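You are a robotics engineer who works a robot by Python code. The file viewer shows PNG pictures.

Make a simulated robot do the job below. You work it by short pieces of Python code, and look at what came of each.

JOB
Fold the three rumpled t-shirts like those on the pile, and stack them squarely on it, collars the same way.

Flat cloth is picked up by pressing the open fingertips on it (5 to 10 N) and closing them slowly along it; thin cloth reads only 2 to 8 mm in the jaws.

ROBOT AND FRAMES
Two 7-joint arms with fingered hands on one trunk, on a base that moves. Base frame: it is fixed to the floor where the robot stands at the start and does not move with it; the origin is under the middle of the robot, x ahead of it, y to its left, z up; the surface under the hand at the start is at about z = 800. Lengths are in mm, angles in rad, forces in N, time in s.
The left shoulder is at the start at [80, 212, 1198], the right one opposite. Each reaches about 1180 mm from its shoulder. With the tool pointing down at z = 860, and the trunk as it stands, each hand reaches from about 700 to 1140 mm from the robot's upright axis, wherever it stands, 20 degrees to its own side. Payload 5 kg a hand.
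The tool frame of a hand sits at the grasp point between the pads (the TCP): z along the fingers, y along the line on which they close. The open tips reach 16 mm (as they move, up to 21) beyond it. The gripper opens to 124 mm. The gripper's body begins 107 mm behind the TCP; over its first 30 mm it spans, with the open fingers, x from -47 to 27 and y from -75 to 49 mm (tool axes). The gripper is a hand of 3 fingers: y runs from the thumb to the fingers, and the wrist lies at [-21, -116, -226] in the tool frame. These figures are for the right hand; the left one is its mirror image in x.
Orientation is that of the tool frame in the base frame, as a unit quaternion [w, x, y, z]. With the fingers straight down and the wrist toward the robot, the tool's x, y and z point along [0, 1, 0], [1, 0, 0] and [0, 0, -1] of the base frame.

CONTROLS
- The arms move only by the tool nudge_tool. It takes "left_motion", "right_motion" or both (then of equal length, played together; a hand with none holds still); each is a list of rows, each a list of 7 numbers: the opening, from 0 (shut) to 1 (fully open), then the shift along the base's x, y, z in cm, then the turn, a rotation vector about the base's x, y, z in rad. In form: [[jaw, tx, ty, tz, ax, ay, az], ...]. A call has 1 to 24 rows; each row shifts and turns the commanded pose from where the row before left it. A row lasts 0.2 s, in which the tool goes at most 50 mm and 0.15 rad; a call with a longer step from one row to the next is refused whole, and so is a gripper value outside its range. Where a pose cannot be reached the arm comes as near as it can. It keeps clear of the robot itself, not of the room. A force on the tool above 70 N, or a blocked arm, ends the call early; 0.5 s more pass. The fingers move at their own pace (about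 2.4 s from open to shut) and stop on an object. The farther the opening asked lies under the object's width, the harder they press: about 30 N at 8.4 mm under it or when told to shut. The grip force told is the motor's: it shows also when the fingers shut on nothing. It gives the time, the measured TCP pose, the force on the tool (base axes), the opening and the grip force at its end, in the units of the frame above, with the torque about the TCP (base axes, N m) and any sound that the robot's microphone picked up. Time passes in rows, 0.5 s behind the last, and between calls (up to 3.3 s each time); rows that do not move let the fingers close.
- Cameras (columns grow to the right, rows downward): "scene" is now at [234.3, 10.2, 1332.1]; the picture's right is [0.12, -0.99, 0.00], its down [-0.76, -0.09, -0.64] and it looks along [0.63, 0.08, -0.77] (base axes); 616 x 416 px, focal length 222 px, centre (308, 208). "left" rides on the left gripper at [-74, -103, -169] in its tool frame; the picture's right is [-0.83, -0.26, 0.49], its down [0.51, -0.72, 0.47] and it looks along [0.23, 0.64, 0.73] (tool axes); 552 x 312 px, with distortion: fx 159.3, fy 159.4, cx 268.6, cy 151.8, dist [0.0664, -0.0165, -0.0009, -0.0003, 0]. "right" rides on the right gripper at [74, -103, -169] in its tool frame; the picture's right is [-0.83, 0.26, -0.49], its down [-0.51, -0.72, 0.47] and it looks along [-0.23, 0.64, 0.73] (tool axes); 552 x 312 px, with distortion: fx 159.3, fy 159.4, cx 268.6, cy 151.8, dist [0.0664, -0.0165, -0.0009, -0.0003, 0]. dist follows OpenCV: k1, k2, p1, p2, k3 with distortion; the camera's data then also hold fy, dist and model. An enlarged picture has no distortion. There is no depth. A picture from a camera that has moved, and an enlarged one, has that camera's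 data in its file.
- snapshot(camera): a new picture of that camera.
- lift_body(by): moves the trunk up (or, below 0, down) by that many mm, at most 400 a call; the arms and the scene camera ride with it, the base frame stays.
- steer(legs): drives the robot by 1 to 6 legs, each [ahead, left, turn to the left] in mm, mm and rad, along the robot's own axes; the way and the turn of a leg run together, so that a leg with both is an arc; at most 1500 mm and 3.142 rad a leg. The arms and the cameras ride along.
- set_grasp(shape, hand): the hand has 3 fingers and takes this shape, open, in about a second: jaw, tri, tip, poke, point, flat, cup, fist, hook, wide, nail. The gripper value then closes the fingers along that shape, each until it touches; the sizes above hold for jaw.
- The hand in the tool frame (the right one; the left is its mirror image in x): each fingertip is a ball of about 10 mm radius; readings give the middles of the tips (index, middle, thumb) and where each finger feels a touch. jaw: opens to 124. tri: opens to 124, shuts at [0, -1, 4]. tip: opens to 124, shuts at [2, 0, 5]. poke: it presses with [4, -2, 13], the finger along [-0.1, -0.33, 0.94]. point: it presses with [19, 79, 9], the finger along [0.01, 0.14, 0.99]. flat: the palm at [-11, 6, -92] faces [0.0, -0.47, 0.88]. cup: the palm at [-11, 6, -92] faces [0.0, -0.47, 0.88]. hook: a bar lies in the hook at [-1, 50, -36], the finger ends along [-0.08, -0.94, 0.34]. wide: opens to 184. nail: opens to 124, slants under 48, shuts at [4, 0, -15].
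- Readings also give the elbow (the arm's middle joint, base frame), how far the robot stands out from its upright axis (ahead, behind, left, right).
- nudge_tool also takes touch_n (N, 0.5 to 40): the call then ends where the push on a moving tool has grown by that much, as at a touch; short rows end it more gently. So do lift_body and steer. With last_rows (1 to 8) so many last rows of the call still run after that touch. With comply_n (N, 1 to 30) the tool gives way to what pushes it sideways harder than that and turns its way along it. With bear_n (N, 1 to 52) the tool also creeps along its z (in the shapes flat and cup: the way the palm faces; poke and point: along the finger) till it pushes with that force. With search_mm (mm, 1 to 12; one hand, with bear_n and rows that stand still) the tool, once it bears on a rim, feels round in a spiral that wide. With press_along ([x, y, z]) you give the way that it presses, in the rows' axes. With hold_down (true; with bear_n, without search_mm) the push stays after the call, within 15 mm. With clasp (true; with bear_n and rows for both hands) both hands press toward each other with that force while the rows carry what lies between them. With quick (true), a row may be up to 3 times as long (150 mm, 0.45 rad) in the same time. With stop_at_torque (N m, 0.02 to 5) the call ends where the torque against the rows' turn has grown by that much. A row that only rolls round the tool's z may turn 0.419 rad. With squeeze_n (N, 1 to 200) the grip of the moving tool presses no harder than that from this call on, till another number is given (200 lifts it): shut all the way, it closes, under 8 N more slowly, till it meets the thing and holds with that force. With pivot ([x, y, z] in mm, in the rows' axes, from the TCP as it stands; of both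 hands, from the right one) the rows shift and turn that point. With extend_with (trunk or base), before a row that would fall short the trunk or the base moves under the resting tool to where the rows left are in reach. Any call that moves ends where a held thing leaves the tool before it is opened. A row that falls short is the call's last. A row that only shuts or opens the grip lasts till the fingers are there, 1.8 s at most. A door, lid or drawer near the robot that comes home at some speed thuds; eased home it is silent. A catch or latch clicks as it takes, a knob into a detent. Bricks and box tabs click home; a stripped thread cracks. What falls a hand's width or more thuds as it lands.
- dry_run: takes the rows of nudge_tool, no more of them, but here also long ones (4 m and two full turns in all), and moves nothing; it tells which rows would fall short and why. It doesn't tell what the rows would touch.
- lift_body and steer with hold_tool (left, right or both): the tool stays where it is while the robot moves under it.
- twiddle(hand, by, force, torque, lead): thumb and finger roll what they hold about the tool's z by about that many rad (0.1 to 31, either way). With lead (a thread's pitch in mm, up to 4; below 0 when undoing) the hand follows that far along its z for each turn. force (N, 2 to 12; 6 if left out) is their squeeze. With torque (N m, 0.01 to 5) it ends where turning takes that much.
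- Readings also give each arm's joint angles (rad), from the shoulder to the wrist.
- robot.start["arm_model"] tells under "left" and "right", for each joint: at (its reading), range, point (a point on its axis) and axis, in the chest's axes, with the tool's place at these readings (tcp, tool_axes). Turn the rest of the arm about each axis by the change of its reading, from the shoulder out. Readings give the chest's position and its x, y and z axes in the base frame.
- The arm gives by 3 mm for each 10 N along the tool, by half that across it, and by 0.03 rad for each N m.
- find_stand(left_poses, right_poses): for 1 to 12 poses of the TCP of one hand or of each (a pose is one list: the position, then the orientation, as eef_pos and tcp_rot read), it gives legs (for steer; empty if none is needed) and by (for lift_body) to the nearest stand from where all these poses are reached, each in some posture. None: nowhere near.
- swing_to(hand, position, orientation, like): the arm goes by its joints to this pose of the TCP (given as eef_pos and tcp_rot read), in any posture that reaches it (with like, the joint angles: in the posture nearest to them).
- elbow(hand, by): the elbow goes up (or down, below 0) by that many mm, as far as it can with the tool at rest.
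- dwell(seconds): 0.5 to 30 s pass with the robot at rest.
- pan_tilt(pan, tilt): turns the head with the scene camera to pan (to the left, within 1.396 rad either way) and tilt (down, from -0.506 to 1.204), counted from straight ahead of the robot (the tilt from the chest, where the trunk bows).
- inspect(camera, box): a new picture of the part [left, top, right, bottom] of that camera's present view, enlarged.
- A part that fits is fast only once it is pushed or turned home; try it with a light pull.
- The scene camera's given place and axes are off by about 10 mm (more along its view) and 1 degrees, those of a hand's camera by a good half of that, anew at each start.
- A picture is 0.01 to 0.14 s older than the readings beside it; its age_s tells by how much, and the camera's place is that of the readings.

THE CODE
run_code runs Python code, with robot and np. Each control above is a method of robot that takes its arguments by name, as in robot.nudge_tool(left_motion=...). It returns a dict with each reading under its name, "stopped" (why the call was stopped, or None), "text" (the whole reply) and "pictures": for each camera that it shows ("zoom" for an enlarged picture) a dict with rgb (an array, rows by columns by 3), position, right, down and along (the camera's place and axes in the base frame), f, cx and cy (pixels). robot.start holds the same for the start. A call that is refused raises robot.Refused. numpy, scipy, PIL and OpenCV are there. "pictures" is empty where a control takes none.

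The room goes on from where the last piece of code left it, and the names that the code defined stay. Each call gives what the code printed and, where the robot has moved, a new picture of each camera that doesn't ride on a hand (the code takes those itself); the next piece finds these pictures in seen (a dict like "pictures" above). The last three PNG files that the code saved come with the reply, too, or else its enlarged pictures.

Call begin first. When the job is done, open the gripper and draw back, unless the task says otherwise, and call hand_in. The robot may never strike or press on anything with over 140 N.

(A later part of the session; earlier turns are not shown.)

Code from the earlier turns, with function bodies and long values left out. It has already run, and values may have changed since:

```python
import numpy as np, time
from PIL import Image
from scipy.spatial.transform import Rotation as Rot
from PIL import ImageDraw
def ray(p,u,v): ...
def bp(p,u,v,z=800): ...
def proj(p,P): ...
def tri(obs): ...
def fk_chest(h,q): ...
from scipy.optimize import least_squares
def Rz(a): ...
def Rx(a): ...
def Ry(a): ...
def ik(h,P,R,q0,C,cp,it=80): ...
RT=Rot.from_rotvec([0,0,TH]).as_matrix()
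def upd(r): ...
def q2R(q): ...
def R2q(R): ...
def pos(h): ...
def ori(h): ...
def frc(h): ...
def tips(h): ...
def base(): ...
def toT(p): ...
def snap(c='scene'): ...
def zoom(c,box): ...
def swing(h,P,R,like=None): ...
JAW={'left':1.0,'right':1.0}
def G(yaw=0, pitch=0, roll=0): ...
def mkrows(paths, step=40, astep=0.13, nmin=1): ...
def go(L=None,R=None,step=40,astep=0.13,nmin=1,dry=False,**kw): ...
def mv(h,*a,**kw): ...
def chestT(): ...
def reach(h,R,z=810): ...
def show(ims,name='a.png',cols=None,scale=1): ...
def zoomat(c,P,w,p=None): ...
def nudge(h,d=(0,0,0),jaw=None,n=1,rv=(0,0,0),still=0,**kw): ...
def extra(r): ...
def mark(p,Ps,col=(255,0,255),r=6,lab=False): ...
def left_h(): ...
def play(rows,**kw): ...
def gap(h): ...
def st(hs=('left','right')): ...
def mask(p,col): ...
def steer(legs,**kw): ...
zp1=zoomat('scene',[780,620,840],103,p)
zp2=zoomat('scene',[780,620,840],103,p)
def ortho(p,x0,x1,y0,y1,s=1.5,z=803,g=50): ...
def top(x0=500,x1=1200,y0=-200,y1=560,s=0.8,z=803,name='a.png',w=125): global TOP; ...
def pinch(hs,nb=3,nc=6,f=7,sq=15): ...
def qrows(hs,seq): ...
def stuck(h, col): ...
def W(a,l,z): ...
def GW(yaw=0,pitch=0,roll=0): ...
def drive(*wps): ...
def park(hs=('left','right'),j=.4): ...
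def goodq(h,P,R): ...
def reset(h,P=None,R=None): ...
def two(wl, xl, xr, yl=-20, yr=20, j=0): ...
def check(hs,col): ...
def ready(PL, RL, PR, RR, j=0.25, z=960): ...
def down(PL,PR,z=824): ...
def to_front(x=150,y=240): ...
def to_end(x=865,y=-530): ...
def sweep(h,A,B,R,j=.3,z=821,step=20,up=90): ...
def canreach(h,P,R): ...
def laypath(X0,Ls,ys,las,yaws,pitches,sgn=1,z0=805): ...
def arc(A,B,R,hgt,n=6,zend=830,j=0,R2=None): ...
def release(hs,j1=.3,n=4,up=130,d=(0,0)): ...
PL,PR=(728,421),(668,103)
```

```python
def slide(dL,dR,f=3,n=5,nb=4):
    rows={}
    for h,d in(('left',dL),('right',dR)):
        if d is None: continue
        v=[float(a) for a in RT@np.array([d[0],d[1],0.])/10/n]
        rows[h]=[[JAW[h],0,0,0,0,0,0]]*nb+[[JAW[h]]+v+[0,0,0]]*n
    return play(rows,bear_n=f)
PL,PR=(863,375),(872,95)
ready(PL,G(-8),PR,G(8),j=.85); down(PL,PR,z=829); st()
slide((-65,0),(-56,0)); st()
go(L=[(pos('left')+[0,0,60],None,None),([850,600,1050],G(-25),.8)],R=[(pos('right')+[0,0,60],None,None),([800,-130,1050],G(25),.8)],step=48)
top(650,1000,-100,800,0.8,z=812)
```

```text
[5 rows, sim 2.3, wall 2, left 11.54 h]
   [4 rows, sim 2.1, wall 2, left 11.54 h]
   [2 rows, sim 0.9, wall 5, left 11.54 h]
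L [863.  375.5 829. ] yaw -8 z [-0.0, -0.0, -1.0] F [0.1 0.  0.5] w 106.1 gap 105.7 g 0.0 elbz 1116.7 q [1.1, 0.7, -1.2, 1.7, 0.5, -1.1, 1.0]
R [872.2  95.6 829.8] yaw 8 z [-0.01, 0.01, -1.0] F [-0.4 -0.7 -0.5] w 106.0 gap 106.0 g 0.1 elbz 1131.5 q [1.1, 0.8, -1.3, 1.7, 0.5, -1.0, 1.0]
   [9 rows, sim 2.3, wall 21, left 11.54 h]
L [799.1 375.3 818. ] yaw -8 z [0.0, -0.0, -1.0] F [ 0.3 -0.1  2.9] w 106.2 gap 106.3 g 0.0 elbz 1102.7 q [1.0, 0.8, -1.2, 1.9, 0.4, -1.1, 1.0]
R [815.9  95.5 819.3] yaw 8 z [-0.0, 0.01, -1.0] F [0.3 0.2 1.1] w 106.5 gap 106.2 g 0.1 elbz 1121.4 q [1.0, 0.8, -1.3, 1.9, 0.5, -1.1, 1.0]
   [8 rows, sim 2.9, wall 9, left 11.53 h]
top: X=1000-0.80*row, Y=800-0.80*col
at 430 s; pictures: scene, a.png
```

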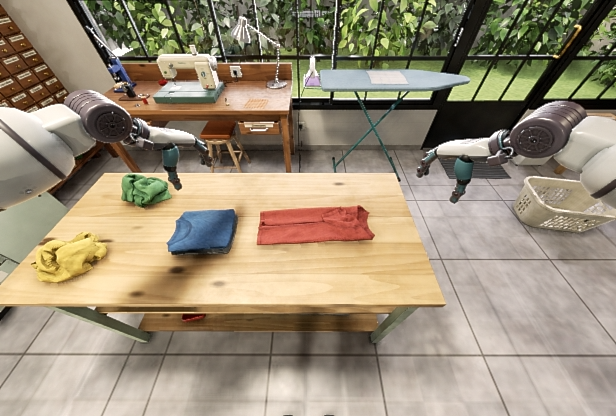

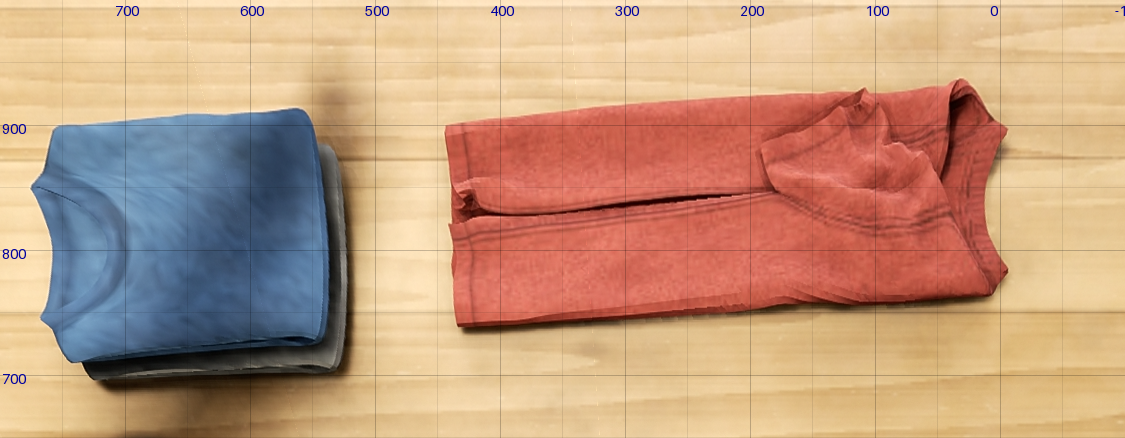

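```python
go(L=(W(600,380,1100),GW(-40),.2),R=(W(600,-380,1100),GW(40),.2),step=48)
drive((190,520,0))
for h,P,R in [('left',[883,422,816],G(-86)),('left',[849,717,880],G(-86)),('left',[880,330,830],G(-80)),('left',[860,600,1050],G(-86)),('right',[755,416,816],G(85)),('right',[710,710,880],G(85)),('right',[730,600,1050],G(85))]: print(h,P,canreach(h,P,R))
top(650,1000,200,800,0.6,z=812)
```

```text
[3 rows, sim 1.8, wall 2, left 11.53 h]
   [steer sim 3.1 wall 3] [192.  513.4   0.3]
left [883, 422, 816] (np.True_, [1.1, 0.3, -1.1, 1.3, 1.3, -1.1, -0.8], 1063)
left [849, 717, 880] (np.True_, [0.9, 0.8, -0.8, 1.6, 1.5, -1.3, -1.0], 1103)
left [880, 330, 830] (np.True_, [1.1, 0.2, -1.1, 1.3, 1.2, -1.0, -0.6], 1067)
left [860, 600, 1050] (np.True_, [1.2, 0.6, -0.8, 1.7, 1.5, -1.4, -0.7], 1142)
right [755, 416, 816] (np.True_, [0.8, 0.8, -1.0, 1.8, 1.4, -1.1, -0.8], 1068)
right [710, 710, 880] (np.True_, [1.0, 0.3, -1.2, 1.8, 1.0, -1.2, -0.3], 1037)
right [730, 600, 1050] (np.True_, [1.1, 0.5, -1.0, 2.0, 1.3, -1.4, -0.2], 1106)
top: X=1000-0.60*row, Y=800-0.60*col
at 435 s; pictures: scene, a.png
```

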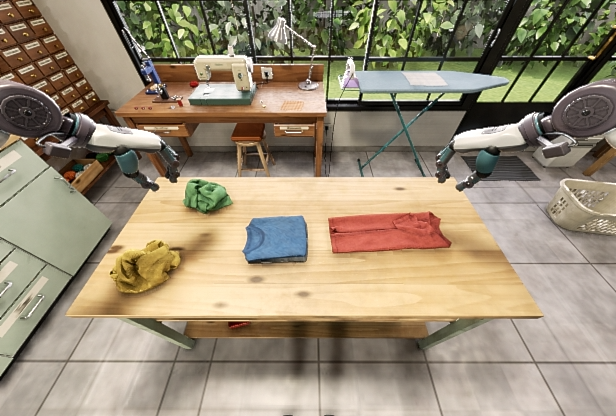

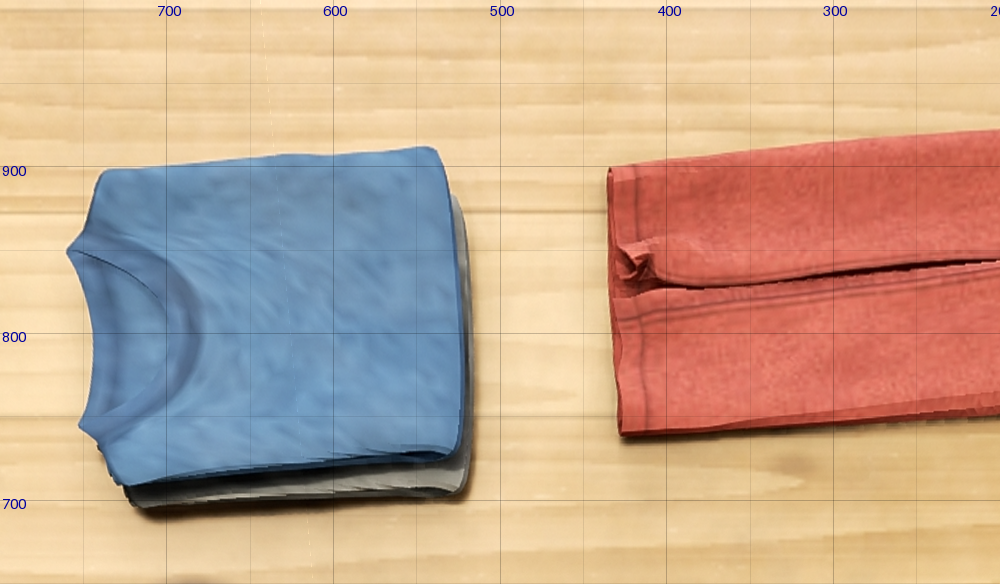

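```python
def circ(p,h,half=110):
    im=Image.fromarray(p['rgb']); d=ImageDraw.Draw(im)
    for t in tips(h):
        u,v=proj(p,t); rr=p['f']*10/np.linalg.norm(t-p['position']); d.ellipse([u-rr,v-rr,u+rr,v+rr],outline=(0,255,0),width=1)
    u,v=[int(a) for a in proj(p,pos(h))]
    return im.crop((u-half,v-half//2-20,u+half,v+half//2)).resize((half*4,half*2+40),Image.LANCZOS)
ims=[];CAL=[]
for h,P,yw in [('left',[620,900,850],-70),('left',[980,600,850],-60),('left',[620,560,850],-86),('right',[620,450,850],86),('right',[1000,300,850],50),('right',[620,100,850],70)]:
    mv(h,([P[0],P[1],1000],G(yw),.4),(P,G(yw),.4),step=48)
    q=zoomat('scene',pos(h),103); CAL.append((q,tips(h).copy(),pos(h))); ims.append(circ(q,h))
    mv(h,([P[0],P[1],1000],G(yw),.4),step=48)
    if P[1]==560: mv(h,(W(600,380,1100),GW(-40),.2),step=48)
show(ims,cols=3)
```

```text
[9 rows, sim 3.0, wall 3, left 11.52 h]
   [4 rows, sim 1.8, wall 2, left 11.52 h]
   [14 rows, sim 3.3, wall 3, left 11.52 h]
   [4 rows, sim 1.4, wall 2, left 11.51 h]
   [12 rows, sim 3.6, wall 3, left 11.51 h]
   [4 rows, sim 1.3, wall 1, left 11.51 h]
   [9 rows, sim 2.3, wall 2, left 11.51 h]
   [12 rows, sim 3.4, wall 4, left 11.51 h]
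   [4 rows, sim 1.3, wall 1, left 11.51 h]
   [13 rows, sim 3.1, wall 3, left 11.51 h]
   [4 rows, sim 1.3, wall 1, left 11.51 h]
   [13 rows, sim 3.1, wall 3, left 11.51 h]
   [4 rows, sim 2.0, wall 2, left 11.51 h]
at 465 s; pictures: scene, a.png
```

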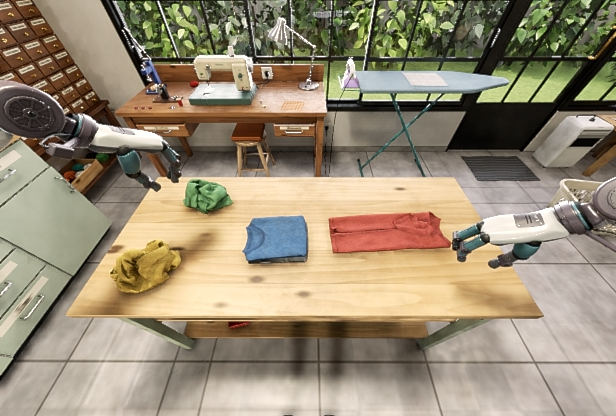

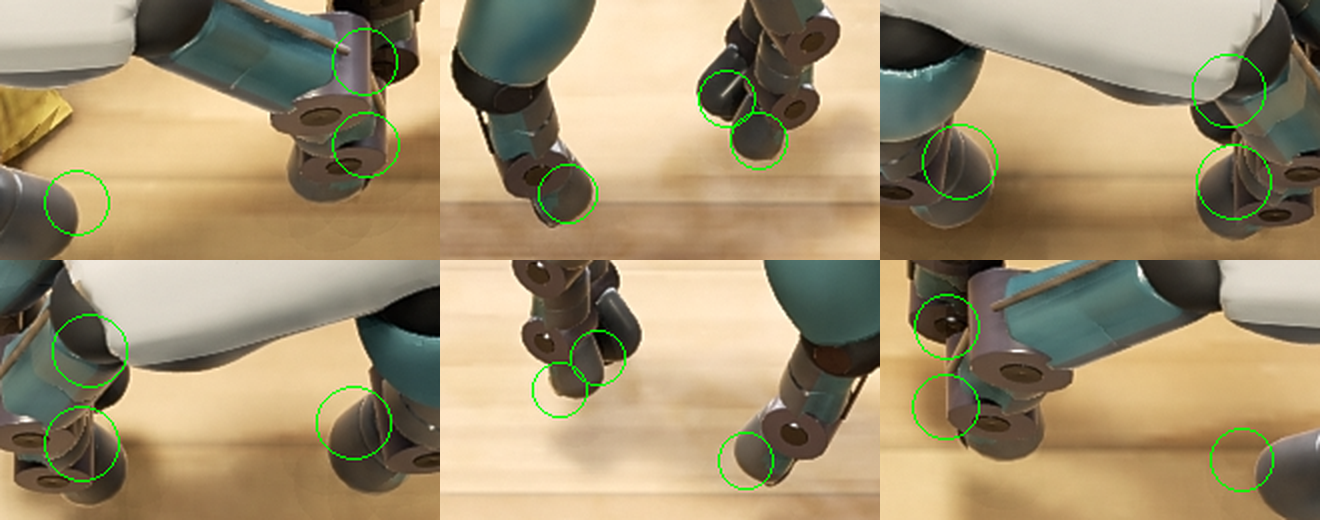

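```python
offs=[(-37,20),(-2,-4),(-4,24),(10,28),(17,-16),(53,19)]
def corr(p,c):
    p=dict(p); M=np.stack([p['right'],p['down'],p['along']],1); M2=M@Rot.from_rotvec(c[3:]).as_matrix()
    p['position']=p['position']+M@c[:3]; p['right'],p['down'],p['along']=M2.T; return p
def res(c):
    r=[]
    for (q,T,P),o in zip(CAL,offs):
        X=T.mean(0); r+=list(proj(corr(q,c),X)-(proj(q,X)+np.array(o)/2))
    return np.r_[r,c[:3]/10,c[3:]/0.017]
f=least_squares(res,np.zeros(6),x_scale=[10,10,10,.01,.01,.01]); CC=f.x; print(CC[:3],np.degrees(CC[3:]),f.fun)
def snap(c='scene'):
    p=toT(robot.snapshot(camera=c)['pictures'][c]); return corr(p,CC) if c=='scene' else p
def zoom(c,box):
    p=toT(robot.inspect(camera=c,box=[int(round(b)) for b in box])['pictures']['zoom']); return corr(p,CC) if c=='scene' else p
PILE=[]
for a_,b_ in [((129,95),(184,99)),((406,81),(470,84)),((496,287),(411,295)),((177,318),(82,323)),((104,147),(130,152)),((132,273),(69,277))]:
    X,e=tri([(corr(zp1,CC),*a_),(corr(zp2,CC),*b_)]); PILE.append(X); print(X,e)
go(R=(W(600,-380,1100),GW(40),.2),step=48)
i1=top(650,1000,-50,800,0.8,z=810); i2=ortho(TOP,650,1000,450,800,0.8,z=850); show([i1,i2],cols=1)
```

```text
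[ 4.6 -2.4 21. ] [-0.3 -0.4  0.2] [ 0.3  1.9 -0.1 -2.1  0.6 -0.3 -1.2 -2.7  0.1  2.1  0.3  1.   0.5 -0.2  2.1 -0.3 -0.4  0.2]
[876.7 729.1 838.3] [0.3, 0.3]
[889.4 539.9 837. ] [0.4, 0.4]
[720.1 529.5 837.6] [1.3, 1.3]
[703.4 720.3 833.9] [0.2, 0.2]
[834.8 749.7 833.7] [0.0, 0.0]
[735.6 743.  834.2] [0.2, 0.2]
   [5 rows, sim 2.0, wall 3, left 11.50 h]
top: X=1000-0.80*row, Y=800-0.80*col
at 467 s; pictures: scene, a.png
```

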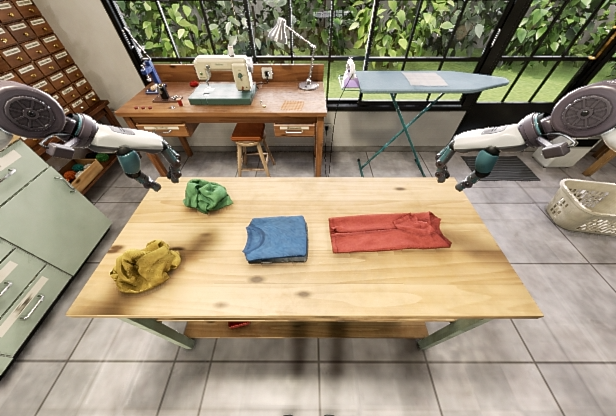

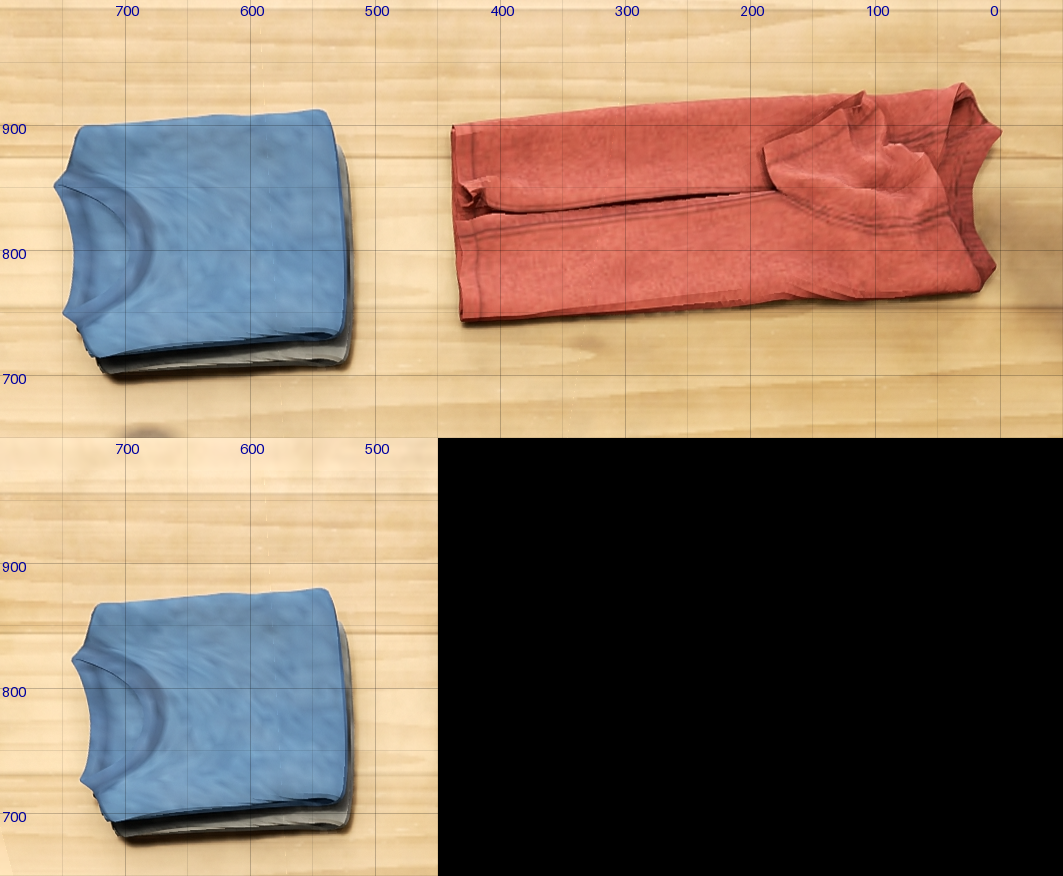

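```python
drive((170,290,0))
PL,PR=(822,400),(836,225)
go(L=([822,440,1000],G(-12),.55),R=([836,160,1000],G(12),.55),step=48)
go(L=([822,405,900],G(-20),.55),R=([836,215,900],G(20),.55),step=48); st()
go(L=([822,405,826],G(-20),.55),R=([836,215,826],G(20),.55),step=28)
rows={h:[[.55,0,0,0,0,0,0]]*5+[[j,0,0,0,0,0,0] for j in(.6,.65,.7,.75,.8,.8)] for h in('left','right')}
play(rows,bear_n=2); st()
go(L=[(pos('left')+[0,0,60],None,None),([850,650,1050],G(-25),.8)],R=[(pos('right')+[0,0,60],None,None),([800,-130,1050],G(25),.8)],step=48)
top(680,1000,-50,560,0.6,z=812)
```

```text
[steer sim 3.0 wall 2] [164.3 288.4   0.1]
   [6 rows, sim 2.4, wall 2, left 11.49 h]
   [3 rows, sim 1.8, wall 1, left 11.49 h]
L [821.2 405.1 902.1] yaw -20 z [-0.0, -0.0, -1.0] F [ 1.1  0.1 -1.1] w 66.0 gap 67.2 g 0.0 elbz 1153.8 q [1.1, 0.8, -1.3, 1.9, 0.6, -1.1, 0.8]
R [832.6 215.6 900.1] yaw 20 z [-0.0, 0.0, -1.0] F [-1.  -0.4 -0.3] w 66.8 gap 69.2 g 0.0 elbz 1117.5 q [1.1, 0.7, -1.2, 1.9, 0.6, -1.1, 0.8]
   [3 rows, sim 1.1, wall 3, left 11.49 h]
   [11 rows, sim 3.7, wall 34, left 11.48 h]
L [822.5 403.9 819.9] yaw -20 z [-0.0, -0.0, -1.0] F [-0.8  0.4  2.6] w 100.2 gap 101.7 g 0.1 elbz 1125.7 q [1.1, 0.8, -1.3, 1.8, 0.5, -1.0, 0.9]
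R [835.4 213.1 819.2] yaw 20 z [0.0, 0.0, -1.0] F [ 0.4 -0.5  2.1] w 100.0 gap 90.7 g 8.0 elbz 1085.0 q [1.0, 0.7, -1.2, 1.8, 0.5, -1.0, 0.8]
   [11 rows, sim 1.0, wall 7, left 11.48 h]
   > stopped in row 3 (right hand): the held thing left the tool; the commanded pose is now the measured one
!! off left [ -24.  -245.7 -189.3]
!! off right [  40.3  342.3 -189.1]
top: X=1000-0.60*row, Y=560-0.60*col
at 480 s; pictures: scene, a.png
```

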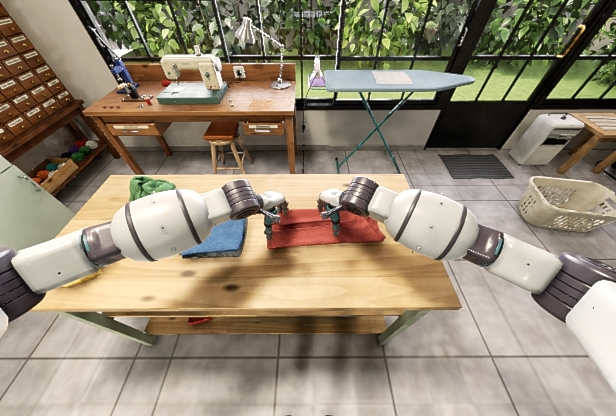

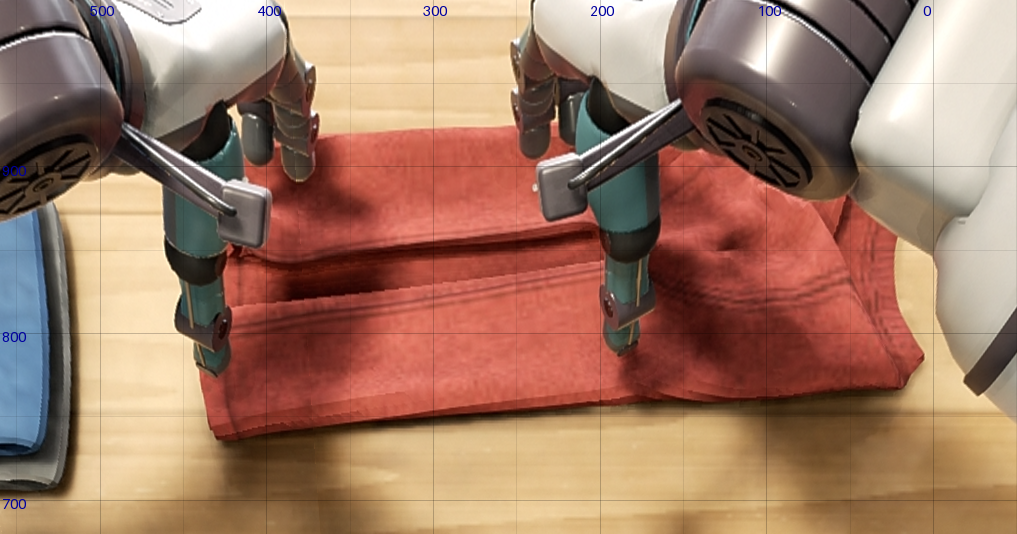

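```python
go(L=[(pos('left')+[0,0,60],None,None),([850,650,1050],G(-25),.8)],R=[(pos('right')+[0,0,60],None,None),([800,-130,1050],G(25),.8)],step=48)
top(680,1000,-50,560,0.6,z=812)
```

```text
[10 rows, sim 3.1, wall 4, left 11.47 h]
!! off right [-5.4  2.7 -2.1]
top: X=1000-0.60*row, Y=560-0.60*col
at 483 s; pictures: scene, a.png
```

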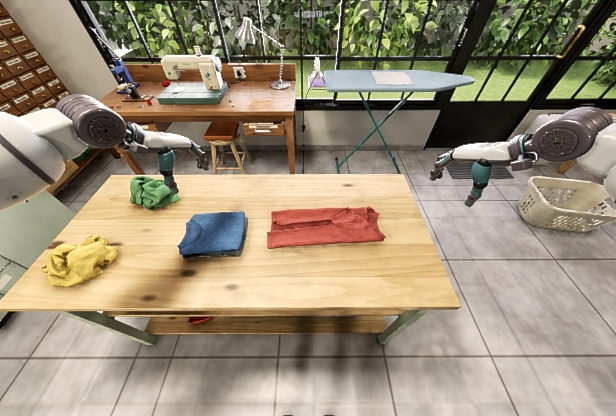

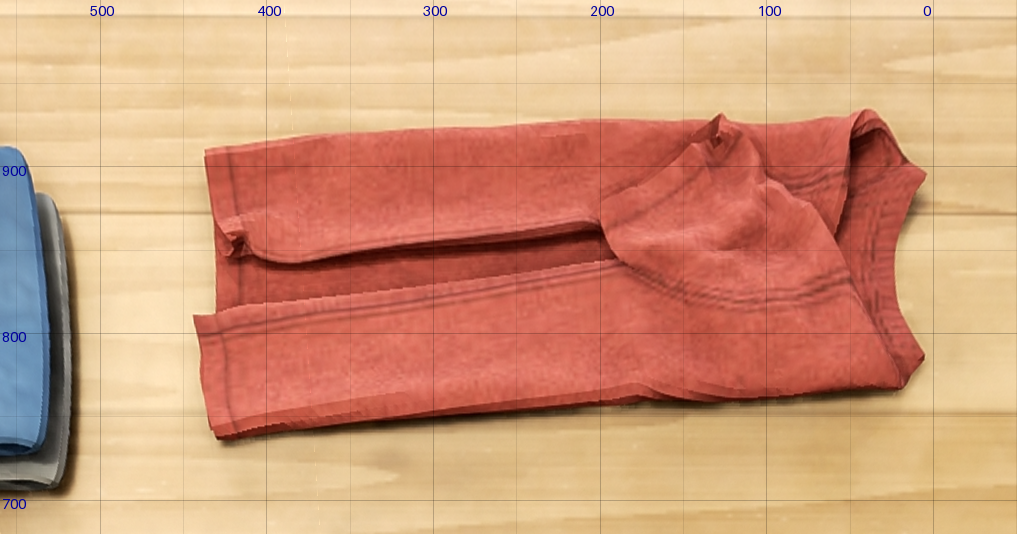

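```python
go(L=(W(600,380,1100),GW(-40),.2),R=(W(600,-380,1100),GW(40),.2),step=48)
drive((190,520,0))
PL,PR=(895,414),(755,409)
go(L=([895,520,1050],G(-86),.19),R=([755,300,1050],G(85),.19),step=48)
ready((895,500),G(-86),(755,330),G(85),j=.19)
go(L=([895,414,880],G(-86),.19),R=([755,409,880],G(85),.19),step=40); st()
p=snap(); q=zoomat('scene',[820,420,850],150,p); show([mark(q,[[895,414,810],[755,409,810]]),snap('left')])
```

```text
[3 rows, sim 1.1, wall 1, left 11.46 h]
   [steer sim 3.2 wall 3] [195.1 523.   -0.1]
   [9 rows, sim 2.9, wall 3, left 11.46 h]
   [1 rows, sim 1.3, wall 1, left 11.46 h]
   [5 rows, sim 1.9, wall 2, left 11.46 h]
L [894.7 414.9 880.4] yaw -86 z [-0.0, -0.01, -1.0] F [-0.4  0.6 -0.4] w 24.2 gap 23.5 g 0.0 elbz 1138.8 q [1.3, 0.4, -1.3, 1.4, 1.5, -1.0, -0.7]
R [756.4 408.8 878.2] yaw 85 z [-0.0, -0.0, -1.0] F [0.2 0.4 0.4] w 23.7 gap 22.8 g 0.0 elbz 1134.0 q [1.0, 0.9, -1.1, 1.9, 1.5, -1.0, -0.7]
at 494 s; pictures: scene, a.png
```

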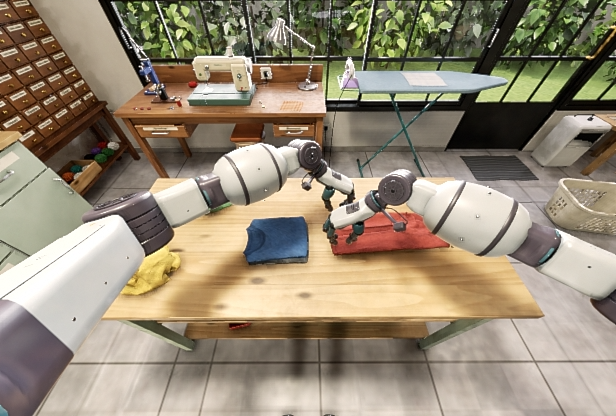

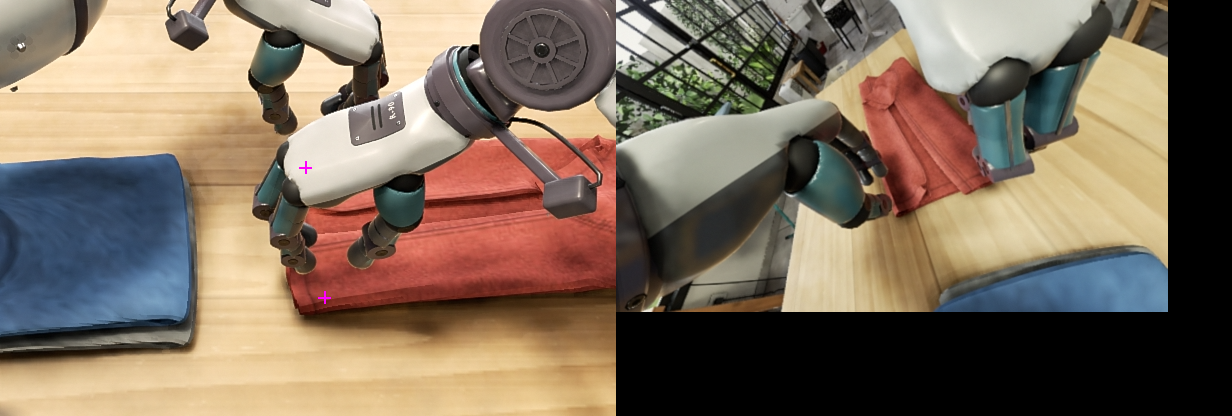

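```python
go(L=([895,414,826],None,None),R=([755,409,826],None,None),step=28)
pinch(['left','right'],sq=8)
def both(ws,half=70,ang=3.5,j=0,RL=None,RR=None):
    v=np.array([np.cos(np.radians(ang)),np.sin(np.radians(ang)),0])*half
    return dict(L=[(np.array(w,float)+v,RL,j) for w in ws],R=[(np.array(w,float)-v,RR,j) for w in ws])
go(**both([(822,416,860),(815,435,905)]),step=35); st()
p=snap(); q=zoomat('scene',[800,400,860],150,p); show([q,zoomat('left',[815,420,880],260),zoomat('right',[800,380,860],300)],cols=2)
```

```text
[2 rows, sim 1.0, wall 6, left 11.46 h]
   [9 rows, sim 2.6, wall 23, left 11.45 h]
L [892.8 413.  819.6] yaw -86 z [-0.0, -0.0, -1.0] F [ 0.6 -0.7  5.9] w 0.0 gap -3.0 g 7.4 elbz 1108.2 q [1.2, 0.3, -1.3, 1.3, 1.5, -1.0, -0.8]
R [753.3 409.9 818.4] yaw 85 z [-0.0, 0.0, -1.0] F [-0.5  0.6  4.6] w 0.3 gap -9.8 g 7.3 elbz 1107.6 q [0.9, 0.8, -1.1, 1.8, 1.4, -1.0, -0.8]
  tips left [[-8.8, 6.4, 5.7], [14.3, 4.6, 5.1], [0.9, -12.4, 5.5]]
  tips right [[8.3, 0.8, 4.2], [-16.5, 3.9, 5.2], [-0.7, -9.4, 3.8]]
   [4 rows, sim 1.2, wall 16, left 11.45 h]
L [885.1 440.6 902.1] yaw -86 z [0.0, -0.01, -1.0] F [-0.6  0.8  0. ] w 0.0 gap -4.6 g 8.0 elbz 1145.7 q [1.3, 0.4, -1.3, 1.4, 1.5, -1.0, -0.7]
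R [746.1 430.8 902.1] yaw 85 z [0.0, 0.0, -1.0] F [0.1 0.8 0.4] w 0.3 gap -11.3 g 8.1 elbz 1135.0 q [1.0, 0.8, -1.1, 1.9, 1.4, -1.1, -0.6]
at 499 s; pictures: scene, a.png
```

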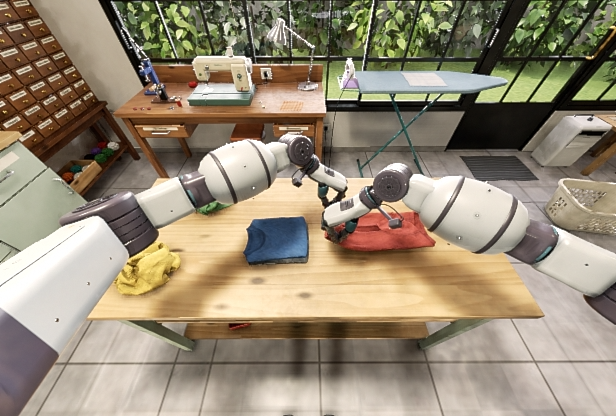

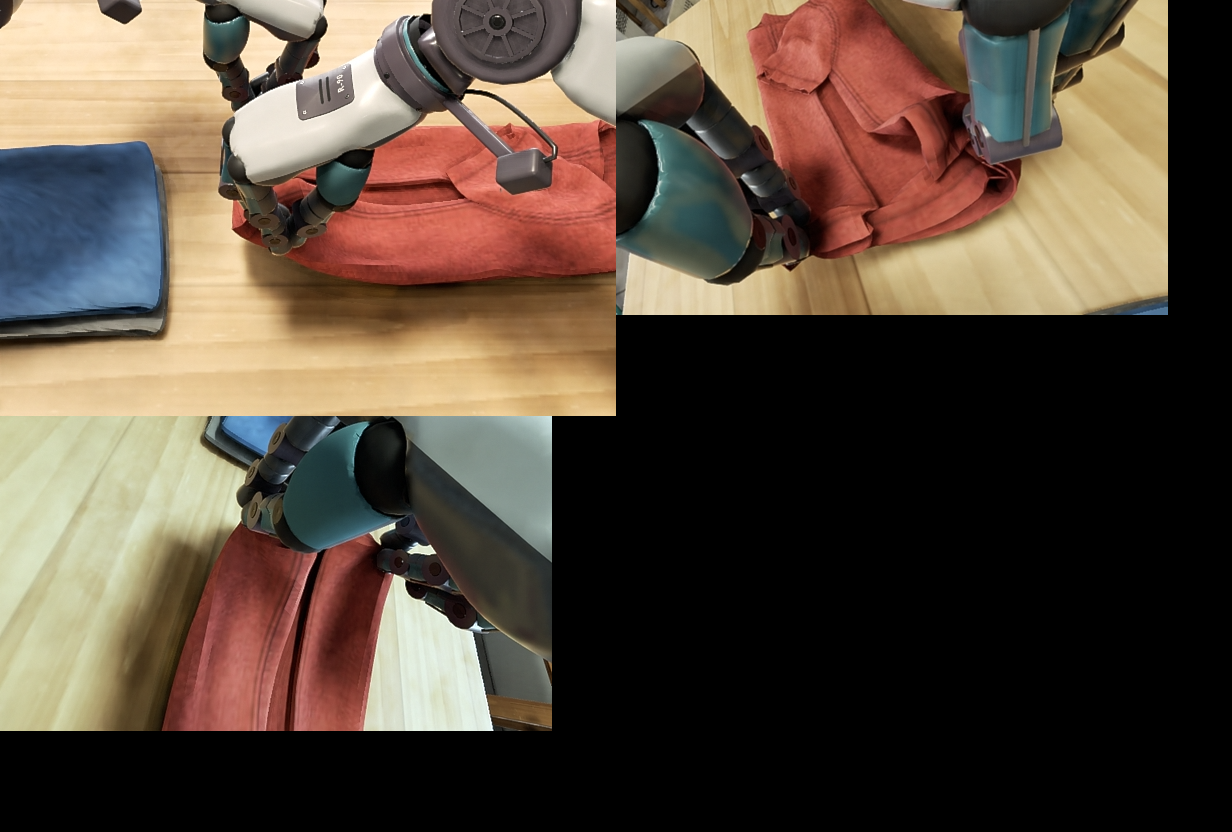

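```python
go(**both([(797,500,985),(793,590,1003)],half=80),step=35); st()
p=snap(); q=zoomat('scene',[800,500,880],200,p); show([q,zoomat('left',[800,500,880],330),zoomat('right',[800,450,860],330)],cols=2)
```

```text
[7 rows, sim 3.0, wall 32, left 11.43 h]
L [ 874.8  595.5 1003.9] yaw -86 z [-0.0, -0.01, -1.0] F [-0.3 -0.2 -0.3] w 0.0 gap -4.6 g 8.0 elbz 1191.3 q [1.3, 0.7, -1.2, 1.6, 1.6, -1.2, -0.7]
R [ 713.3  584.9 1005.8] yaw 85 z [0.0, 0.0, -1.0] F [-0.3  0.   0.7] w 0.3 gap -10.8 g 7.7 elbz 1130.6 q [1.2, 0.6, -1.1, 2.0, 1.3, -1.2, -0.2]
at 502 s; pictures: scene, a.png
```

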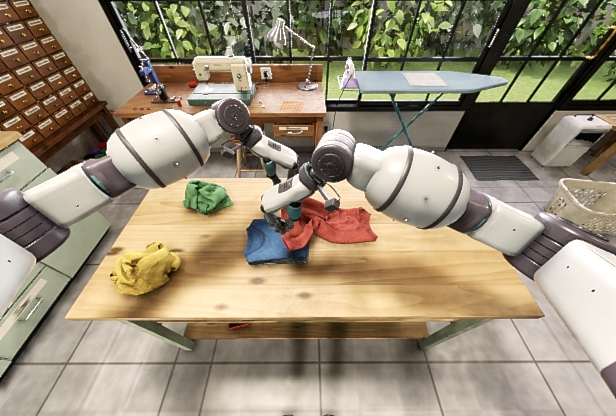

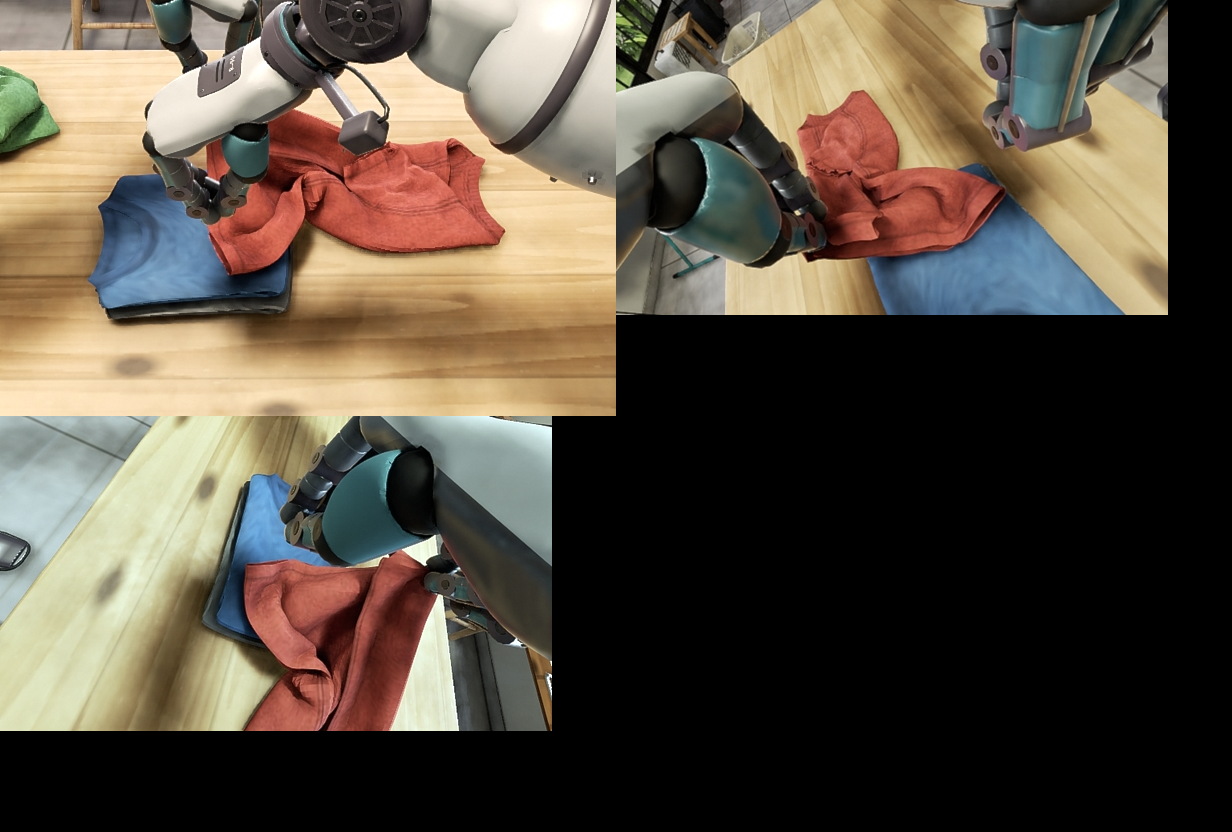

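```python
cn=bp(q,497,243,810); cf=bp(q,452,143,815); print(cn,cf,bp(q,505,232,808),bp(q,485,160,808))
go(R=[([700,480,1050],G(70),.22),([cn[0]+18,cn[1]+22,950],G(60),.22)],step=48)
down(None,(cn[0]+18,cn[1]+22),z=826); pinch('right',sq=15)
P=pos('right')
go(L=[([885,520,960],None,0),([900,430,900],None,0),([905,405,840],None,0)],R=[([P[0],P[1]-85,835],None,0),([P[0],P[1]-165,835],None,0),([P[0],P[1]-185,828],None,0)],step=35); st()
top(650,1000,-50,800,0.8,z=812)
```

```text
[796.7 277.  810. ] [948.4 307.1 815. ] [813.4 263.7 808. ] [924.9 266.6 808. ]
   [8 rows, sim 3.8, wall 31, left 11.41 h]
   [2 rows, sim 0.8, wall 7, left 11.41 h]
   [2 rows, sim 0.8, wall 9, left 11.41 h]
   [9 rows, sim 2.5, wall 26, left 11.40 h]
R [813.  301.  817.8] yaw 60 z [-0.0, 0.0, -1.0] F [-0.8  0.7  5.5] w 0.2 gap -13.2 g 14.8 elbz 1130.3 q [0.9, 1.0, -1.1, 1.7, 1.3, -0.8, -0.5]
  tips right [[7.2, 5.1, 4.3], [-15.2, 3.5, 4.1], [-1.7, -3.3, 2.4]]
   [9 rows, sim 2.9, wall 38, left 11.39 h]
L [905.  405.2 840.9] yaw -86 z [-0.0, -0.01, -1.0] F [ 0.2 -0.1  0.6] w 0.0 gap -4.6 g 8.1 elbz 1119.3 q [1.2, 0.3, -1.3, 1.3, 1.5, -1.0, -0.8]
R [812.6 114.6 825.7] yaw 60 z [-0.0, 0.0, -1.0] F [ 0.5 -0.2  0.2] w 0.2 gap -13.1 g 15.2 elbz 1184.9 q [0.8, 1.1, -0.9, 1.6, 1.7, -0.8, -1.0]
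top: X=1000-0.80*row, Y=800-0.80*col
at 513 s; pictures: scene, a.png
```

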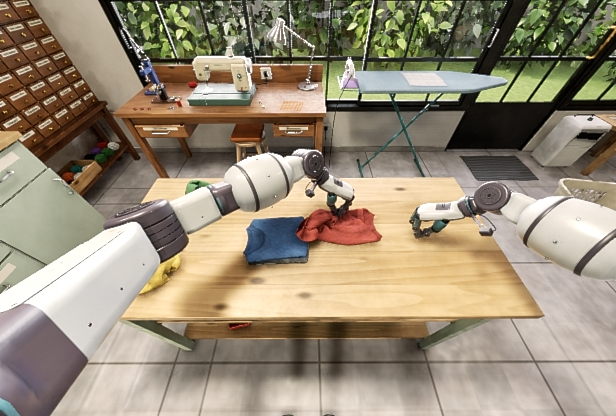

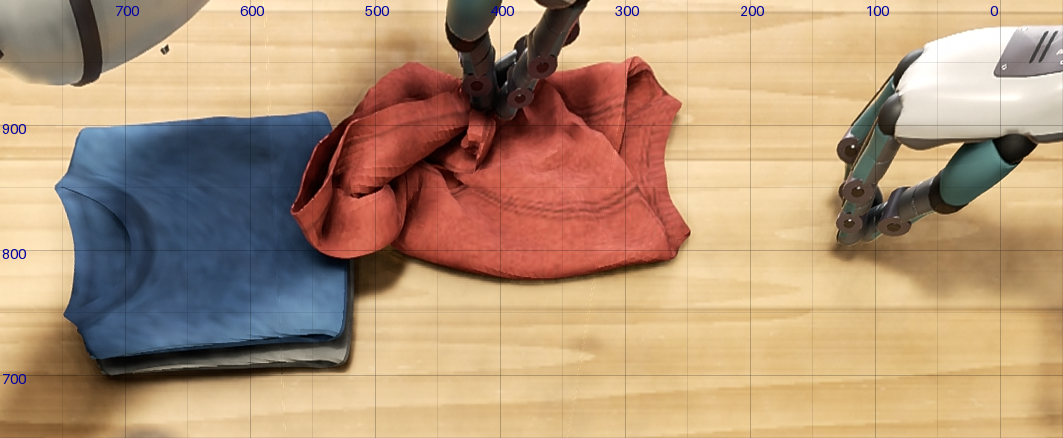

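```python
go(L=[([895,470,930],None,0),([890,520,985],None,0)],R=[([812,150,900],G(60),.4),([815,300,900],G(60),.4)],step=40)
p=snap(); q=zoomat('scene',[830,400,860],200,p)
go(R=([812,308,826],G(60),.4),step=28); pinch('right',sq=15,nc=8)
go(R=([812,290,860],G(60),0),step=28); st(['right'])
p=snap(); show([q,zoomat('scene',[830,400,860],200,p)])
```

```text
[7 rows, sim 4.7, wall 46, left 11.37 h]
   [3 rows, sim 1.2, wall 11, left 11.37 h]
   [11 rows, sim 3.1, wall 40, left 11.36 h]
R [811.7 308.4 821.9] yaw 60 z [0.01, 0.0, -1.0] F [-0.7  1.2  6.1] w 0.0 gap -2.0 g 15.2 elbz 1132.4 q [0.9, 0.9, -1.0, 1.8, 1.3, -0.8, -0.5]
  tips right [[8.8, 10.4, 5.5], [-15.7, 6.1, 4.6], [-0.5, -11.9, 3.5]]
   [2 rows, sim 0.9, wall 12, left 11.35 h]
R [811.5 290.5 855.2] yaw 60 z [-0.0, 0.0, -1.0] F [-0.   0.5 -0.8] w 0.0 gap -2.8 g 15.1 elbz 1149.6 q [0.9, 1.0, -1.0, 1.8, 1.4, -0.9, -0.5]
at 522 s; pictures: scene, a.png
```

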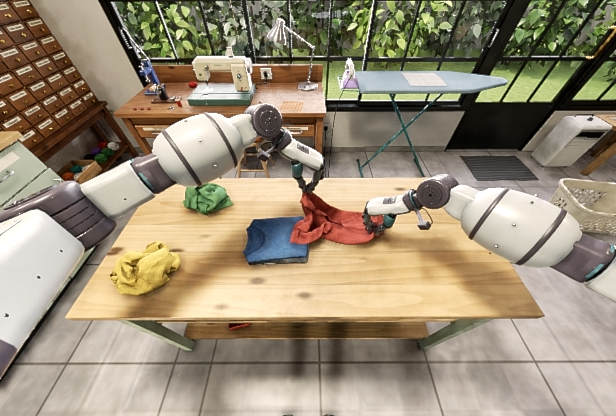

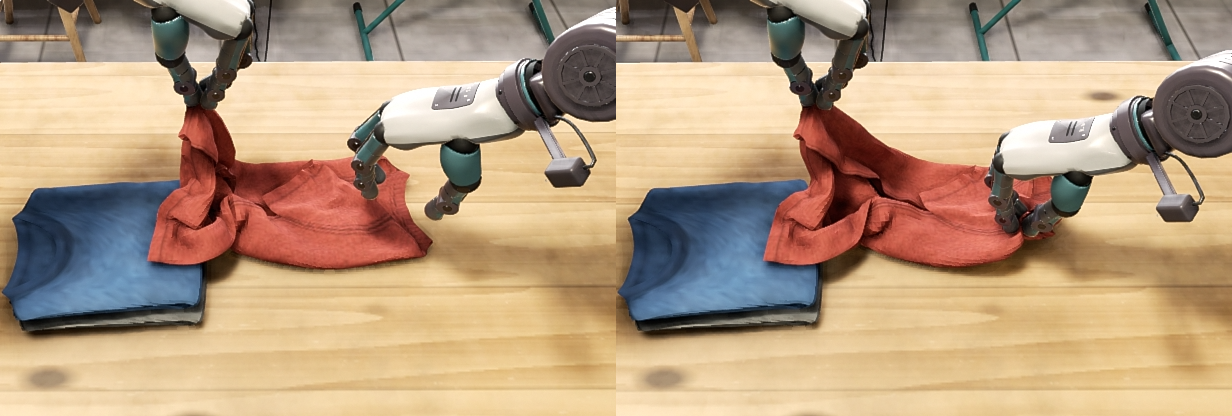

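```python
go(L=[([892,505,960],None,0),([897,470,900],None,0),([900,400,845],None,0),([900,385,830],None,0)],R=[([805,190,845],None,0),([795,130,840],None,0),([785,48,835],None,0),([782,30,828],None,0)],step=35); st()
top(650,1050,-80,600,0.7,z=812)
```

```text
[9 rows, sim 2.5, wall 31, left 11.34 h]
L [901.  385.8 830.8] yaw -86 z [-0.0, -0.0, -1.0] F [ 0.4 -0.9  0.6] w 0.0 gap -4.6 g 8.5 elbz 1111.2 q [1.2, 0.3, -1.3, 1.2, 1.4, -1.0, -0.7]
R [782.   28.4 828.1] yaw 60 z [-0.01, -0.0, -1.0] F [1.1 1.1 1.2] w 0.0 gap -2.8 g 14.6 elbz 1206.2 q [0.7, 1.2, -0.9, 1.5, 1.9, -0.9, -1.1]
top: X=1050-0.70*row, Y=600-0.70*col
at 525 s; pictures: scene, a.png
```

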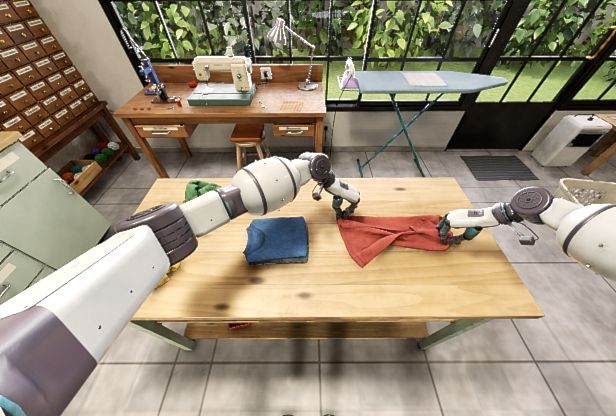

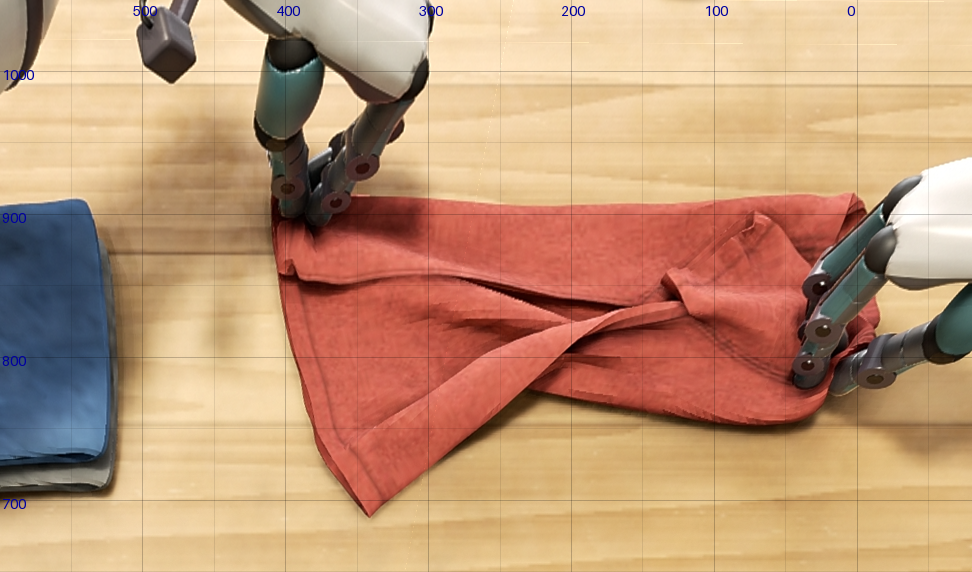

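```python
release(['left','right'],j1=.45)
go(L=([850,600,1080],G(-40),.8),R=([800,-50,1080],G(40),.8),step=48)
if check(['left','right'],'red'):
    go(L=(W(600,380,1100),GW(-40),.2),R=(W(600,-380,1100),GW(40),.2),step=48)
    drive((160,220,0)); top(600,1000,-120,560,0.6,z=810)
```

```text
[10 rows, sim 4.8, wall 27, left 11.33 h]
   [7 rows, sim 2.5, wall 3, left 11.33 h]
left cloth at tips 0
right cloth at tips 0
   [7 rows, sim 2.4, wall 3, left 11.32 h]
   [steer sim 3.4 wall 3] [161.  219.1   0. ]
top: X=1000-0.60*row, Y=560-0.60*col
at 538 s; pictures: scene, a.png
```

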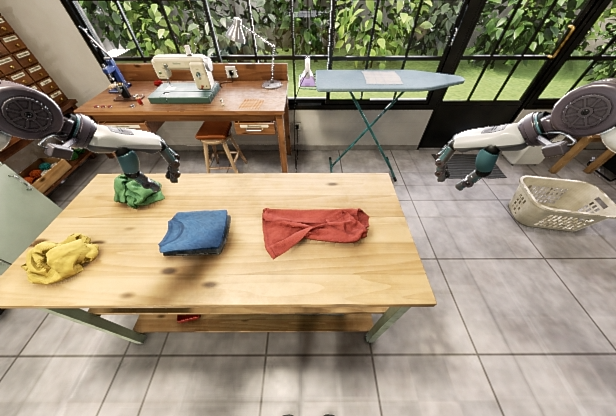

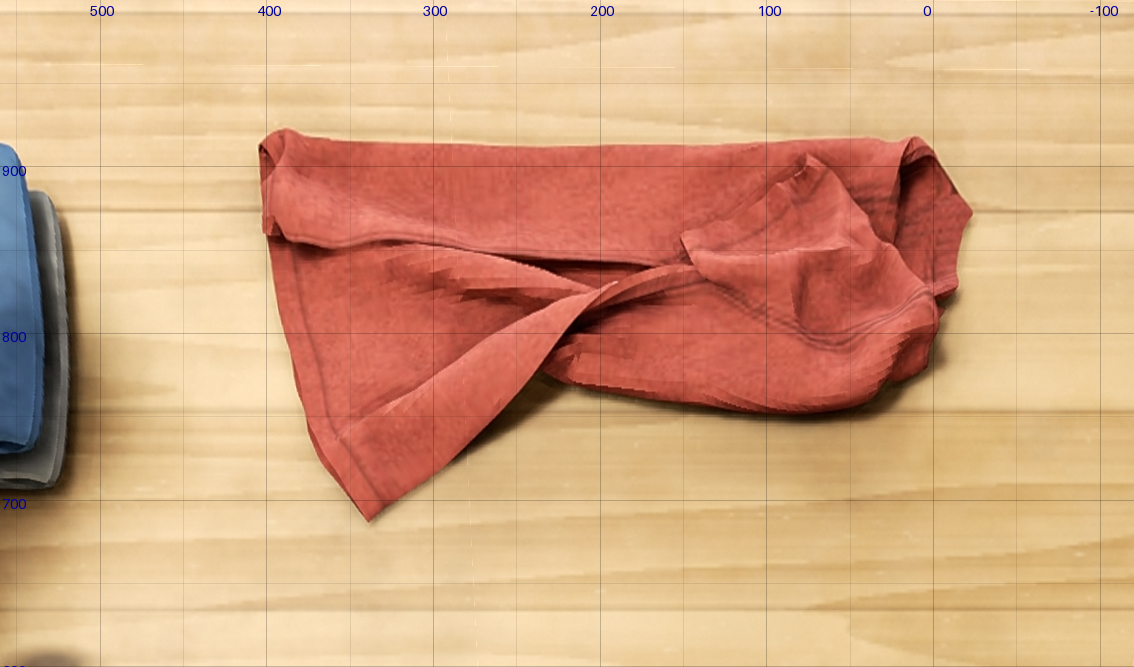

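```python
ready(None,None,(888,358),G(80),j=.42)
go(L=([850,640,960],G(-70,15),.1),step=48)
down(None,(888,358),z=828); pinch('right',sq=15,nb=4,nc=9,f=9)
go(R=([885,358,890],None,0),step=30); st(['right'])
show([zoomat('left',[870,370,850],170),zoomat('scene',[870,370,850],103),zoomat('right',[870,370,850],260)],cols=2)
```

```text
[12 rows, sim 3.6, wall 4, left 11.30 h]
   [5 rows, sim 1.6, wall 2, left 11.30 h]
   [4 rows, sim 2.0, wall 2, left 11.30 h]
   [2 rows, sim 0.8, wall 3, left 11.30 h]
   [13 rows, sim 3.1, wall 30, left 11.29 h]
R [890.2 358.8 819.8] yaw 80 z [0.0, 0.0, -1.0] F [ 0.1 -0.8  9.5] w 0.8 gap 5.0 g 0.2 elbz 1083.1 q [1.1, 0.2, -1.1, 1.2, 1.3, -1.0, -0.7]
  tips right [[8.1, 9.9, 5.6], [-16.4, 7.8, 5.1], [-0.5, -17.2, 4.3]]
   [3 rows, sim 1.1, wall 14, left 11.29 h]
R [885.1 357.9 885.7] yaw 80 z [0.0, 0.0, -1.0] F [-0.4 -0.3  0.1] w 0.1 gap 1.4 g 15.0 elbz 1101.3 q [1.2, 0.3, -1.1, 1.3, 1.3, -1.1, -0.6]
at 550 s; pictures: scene, a.png
```

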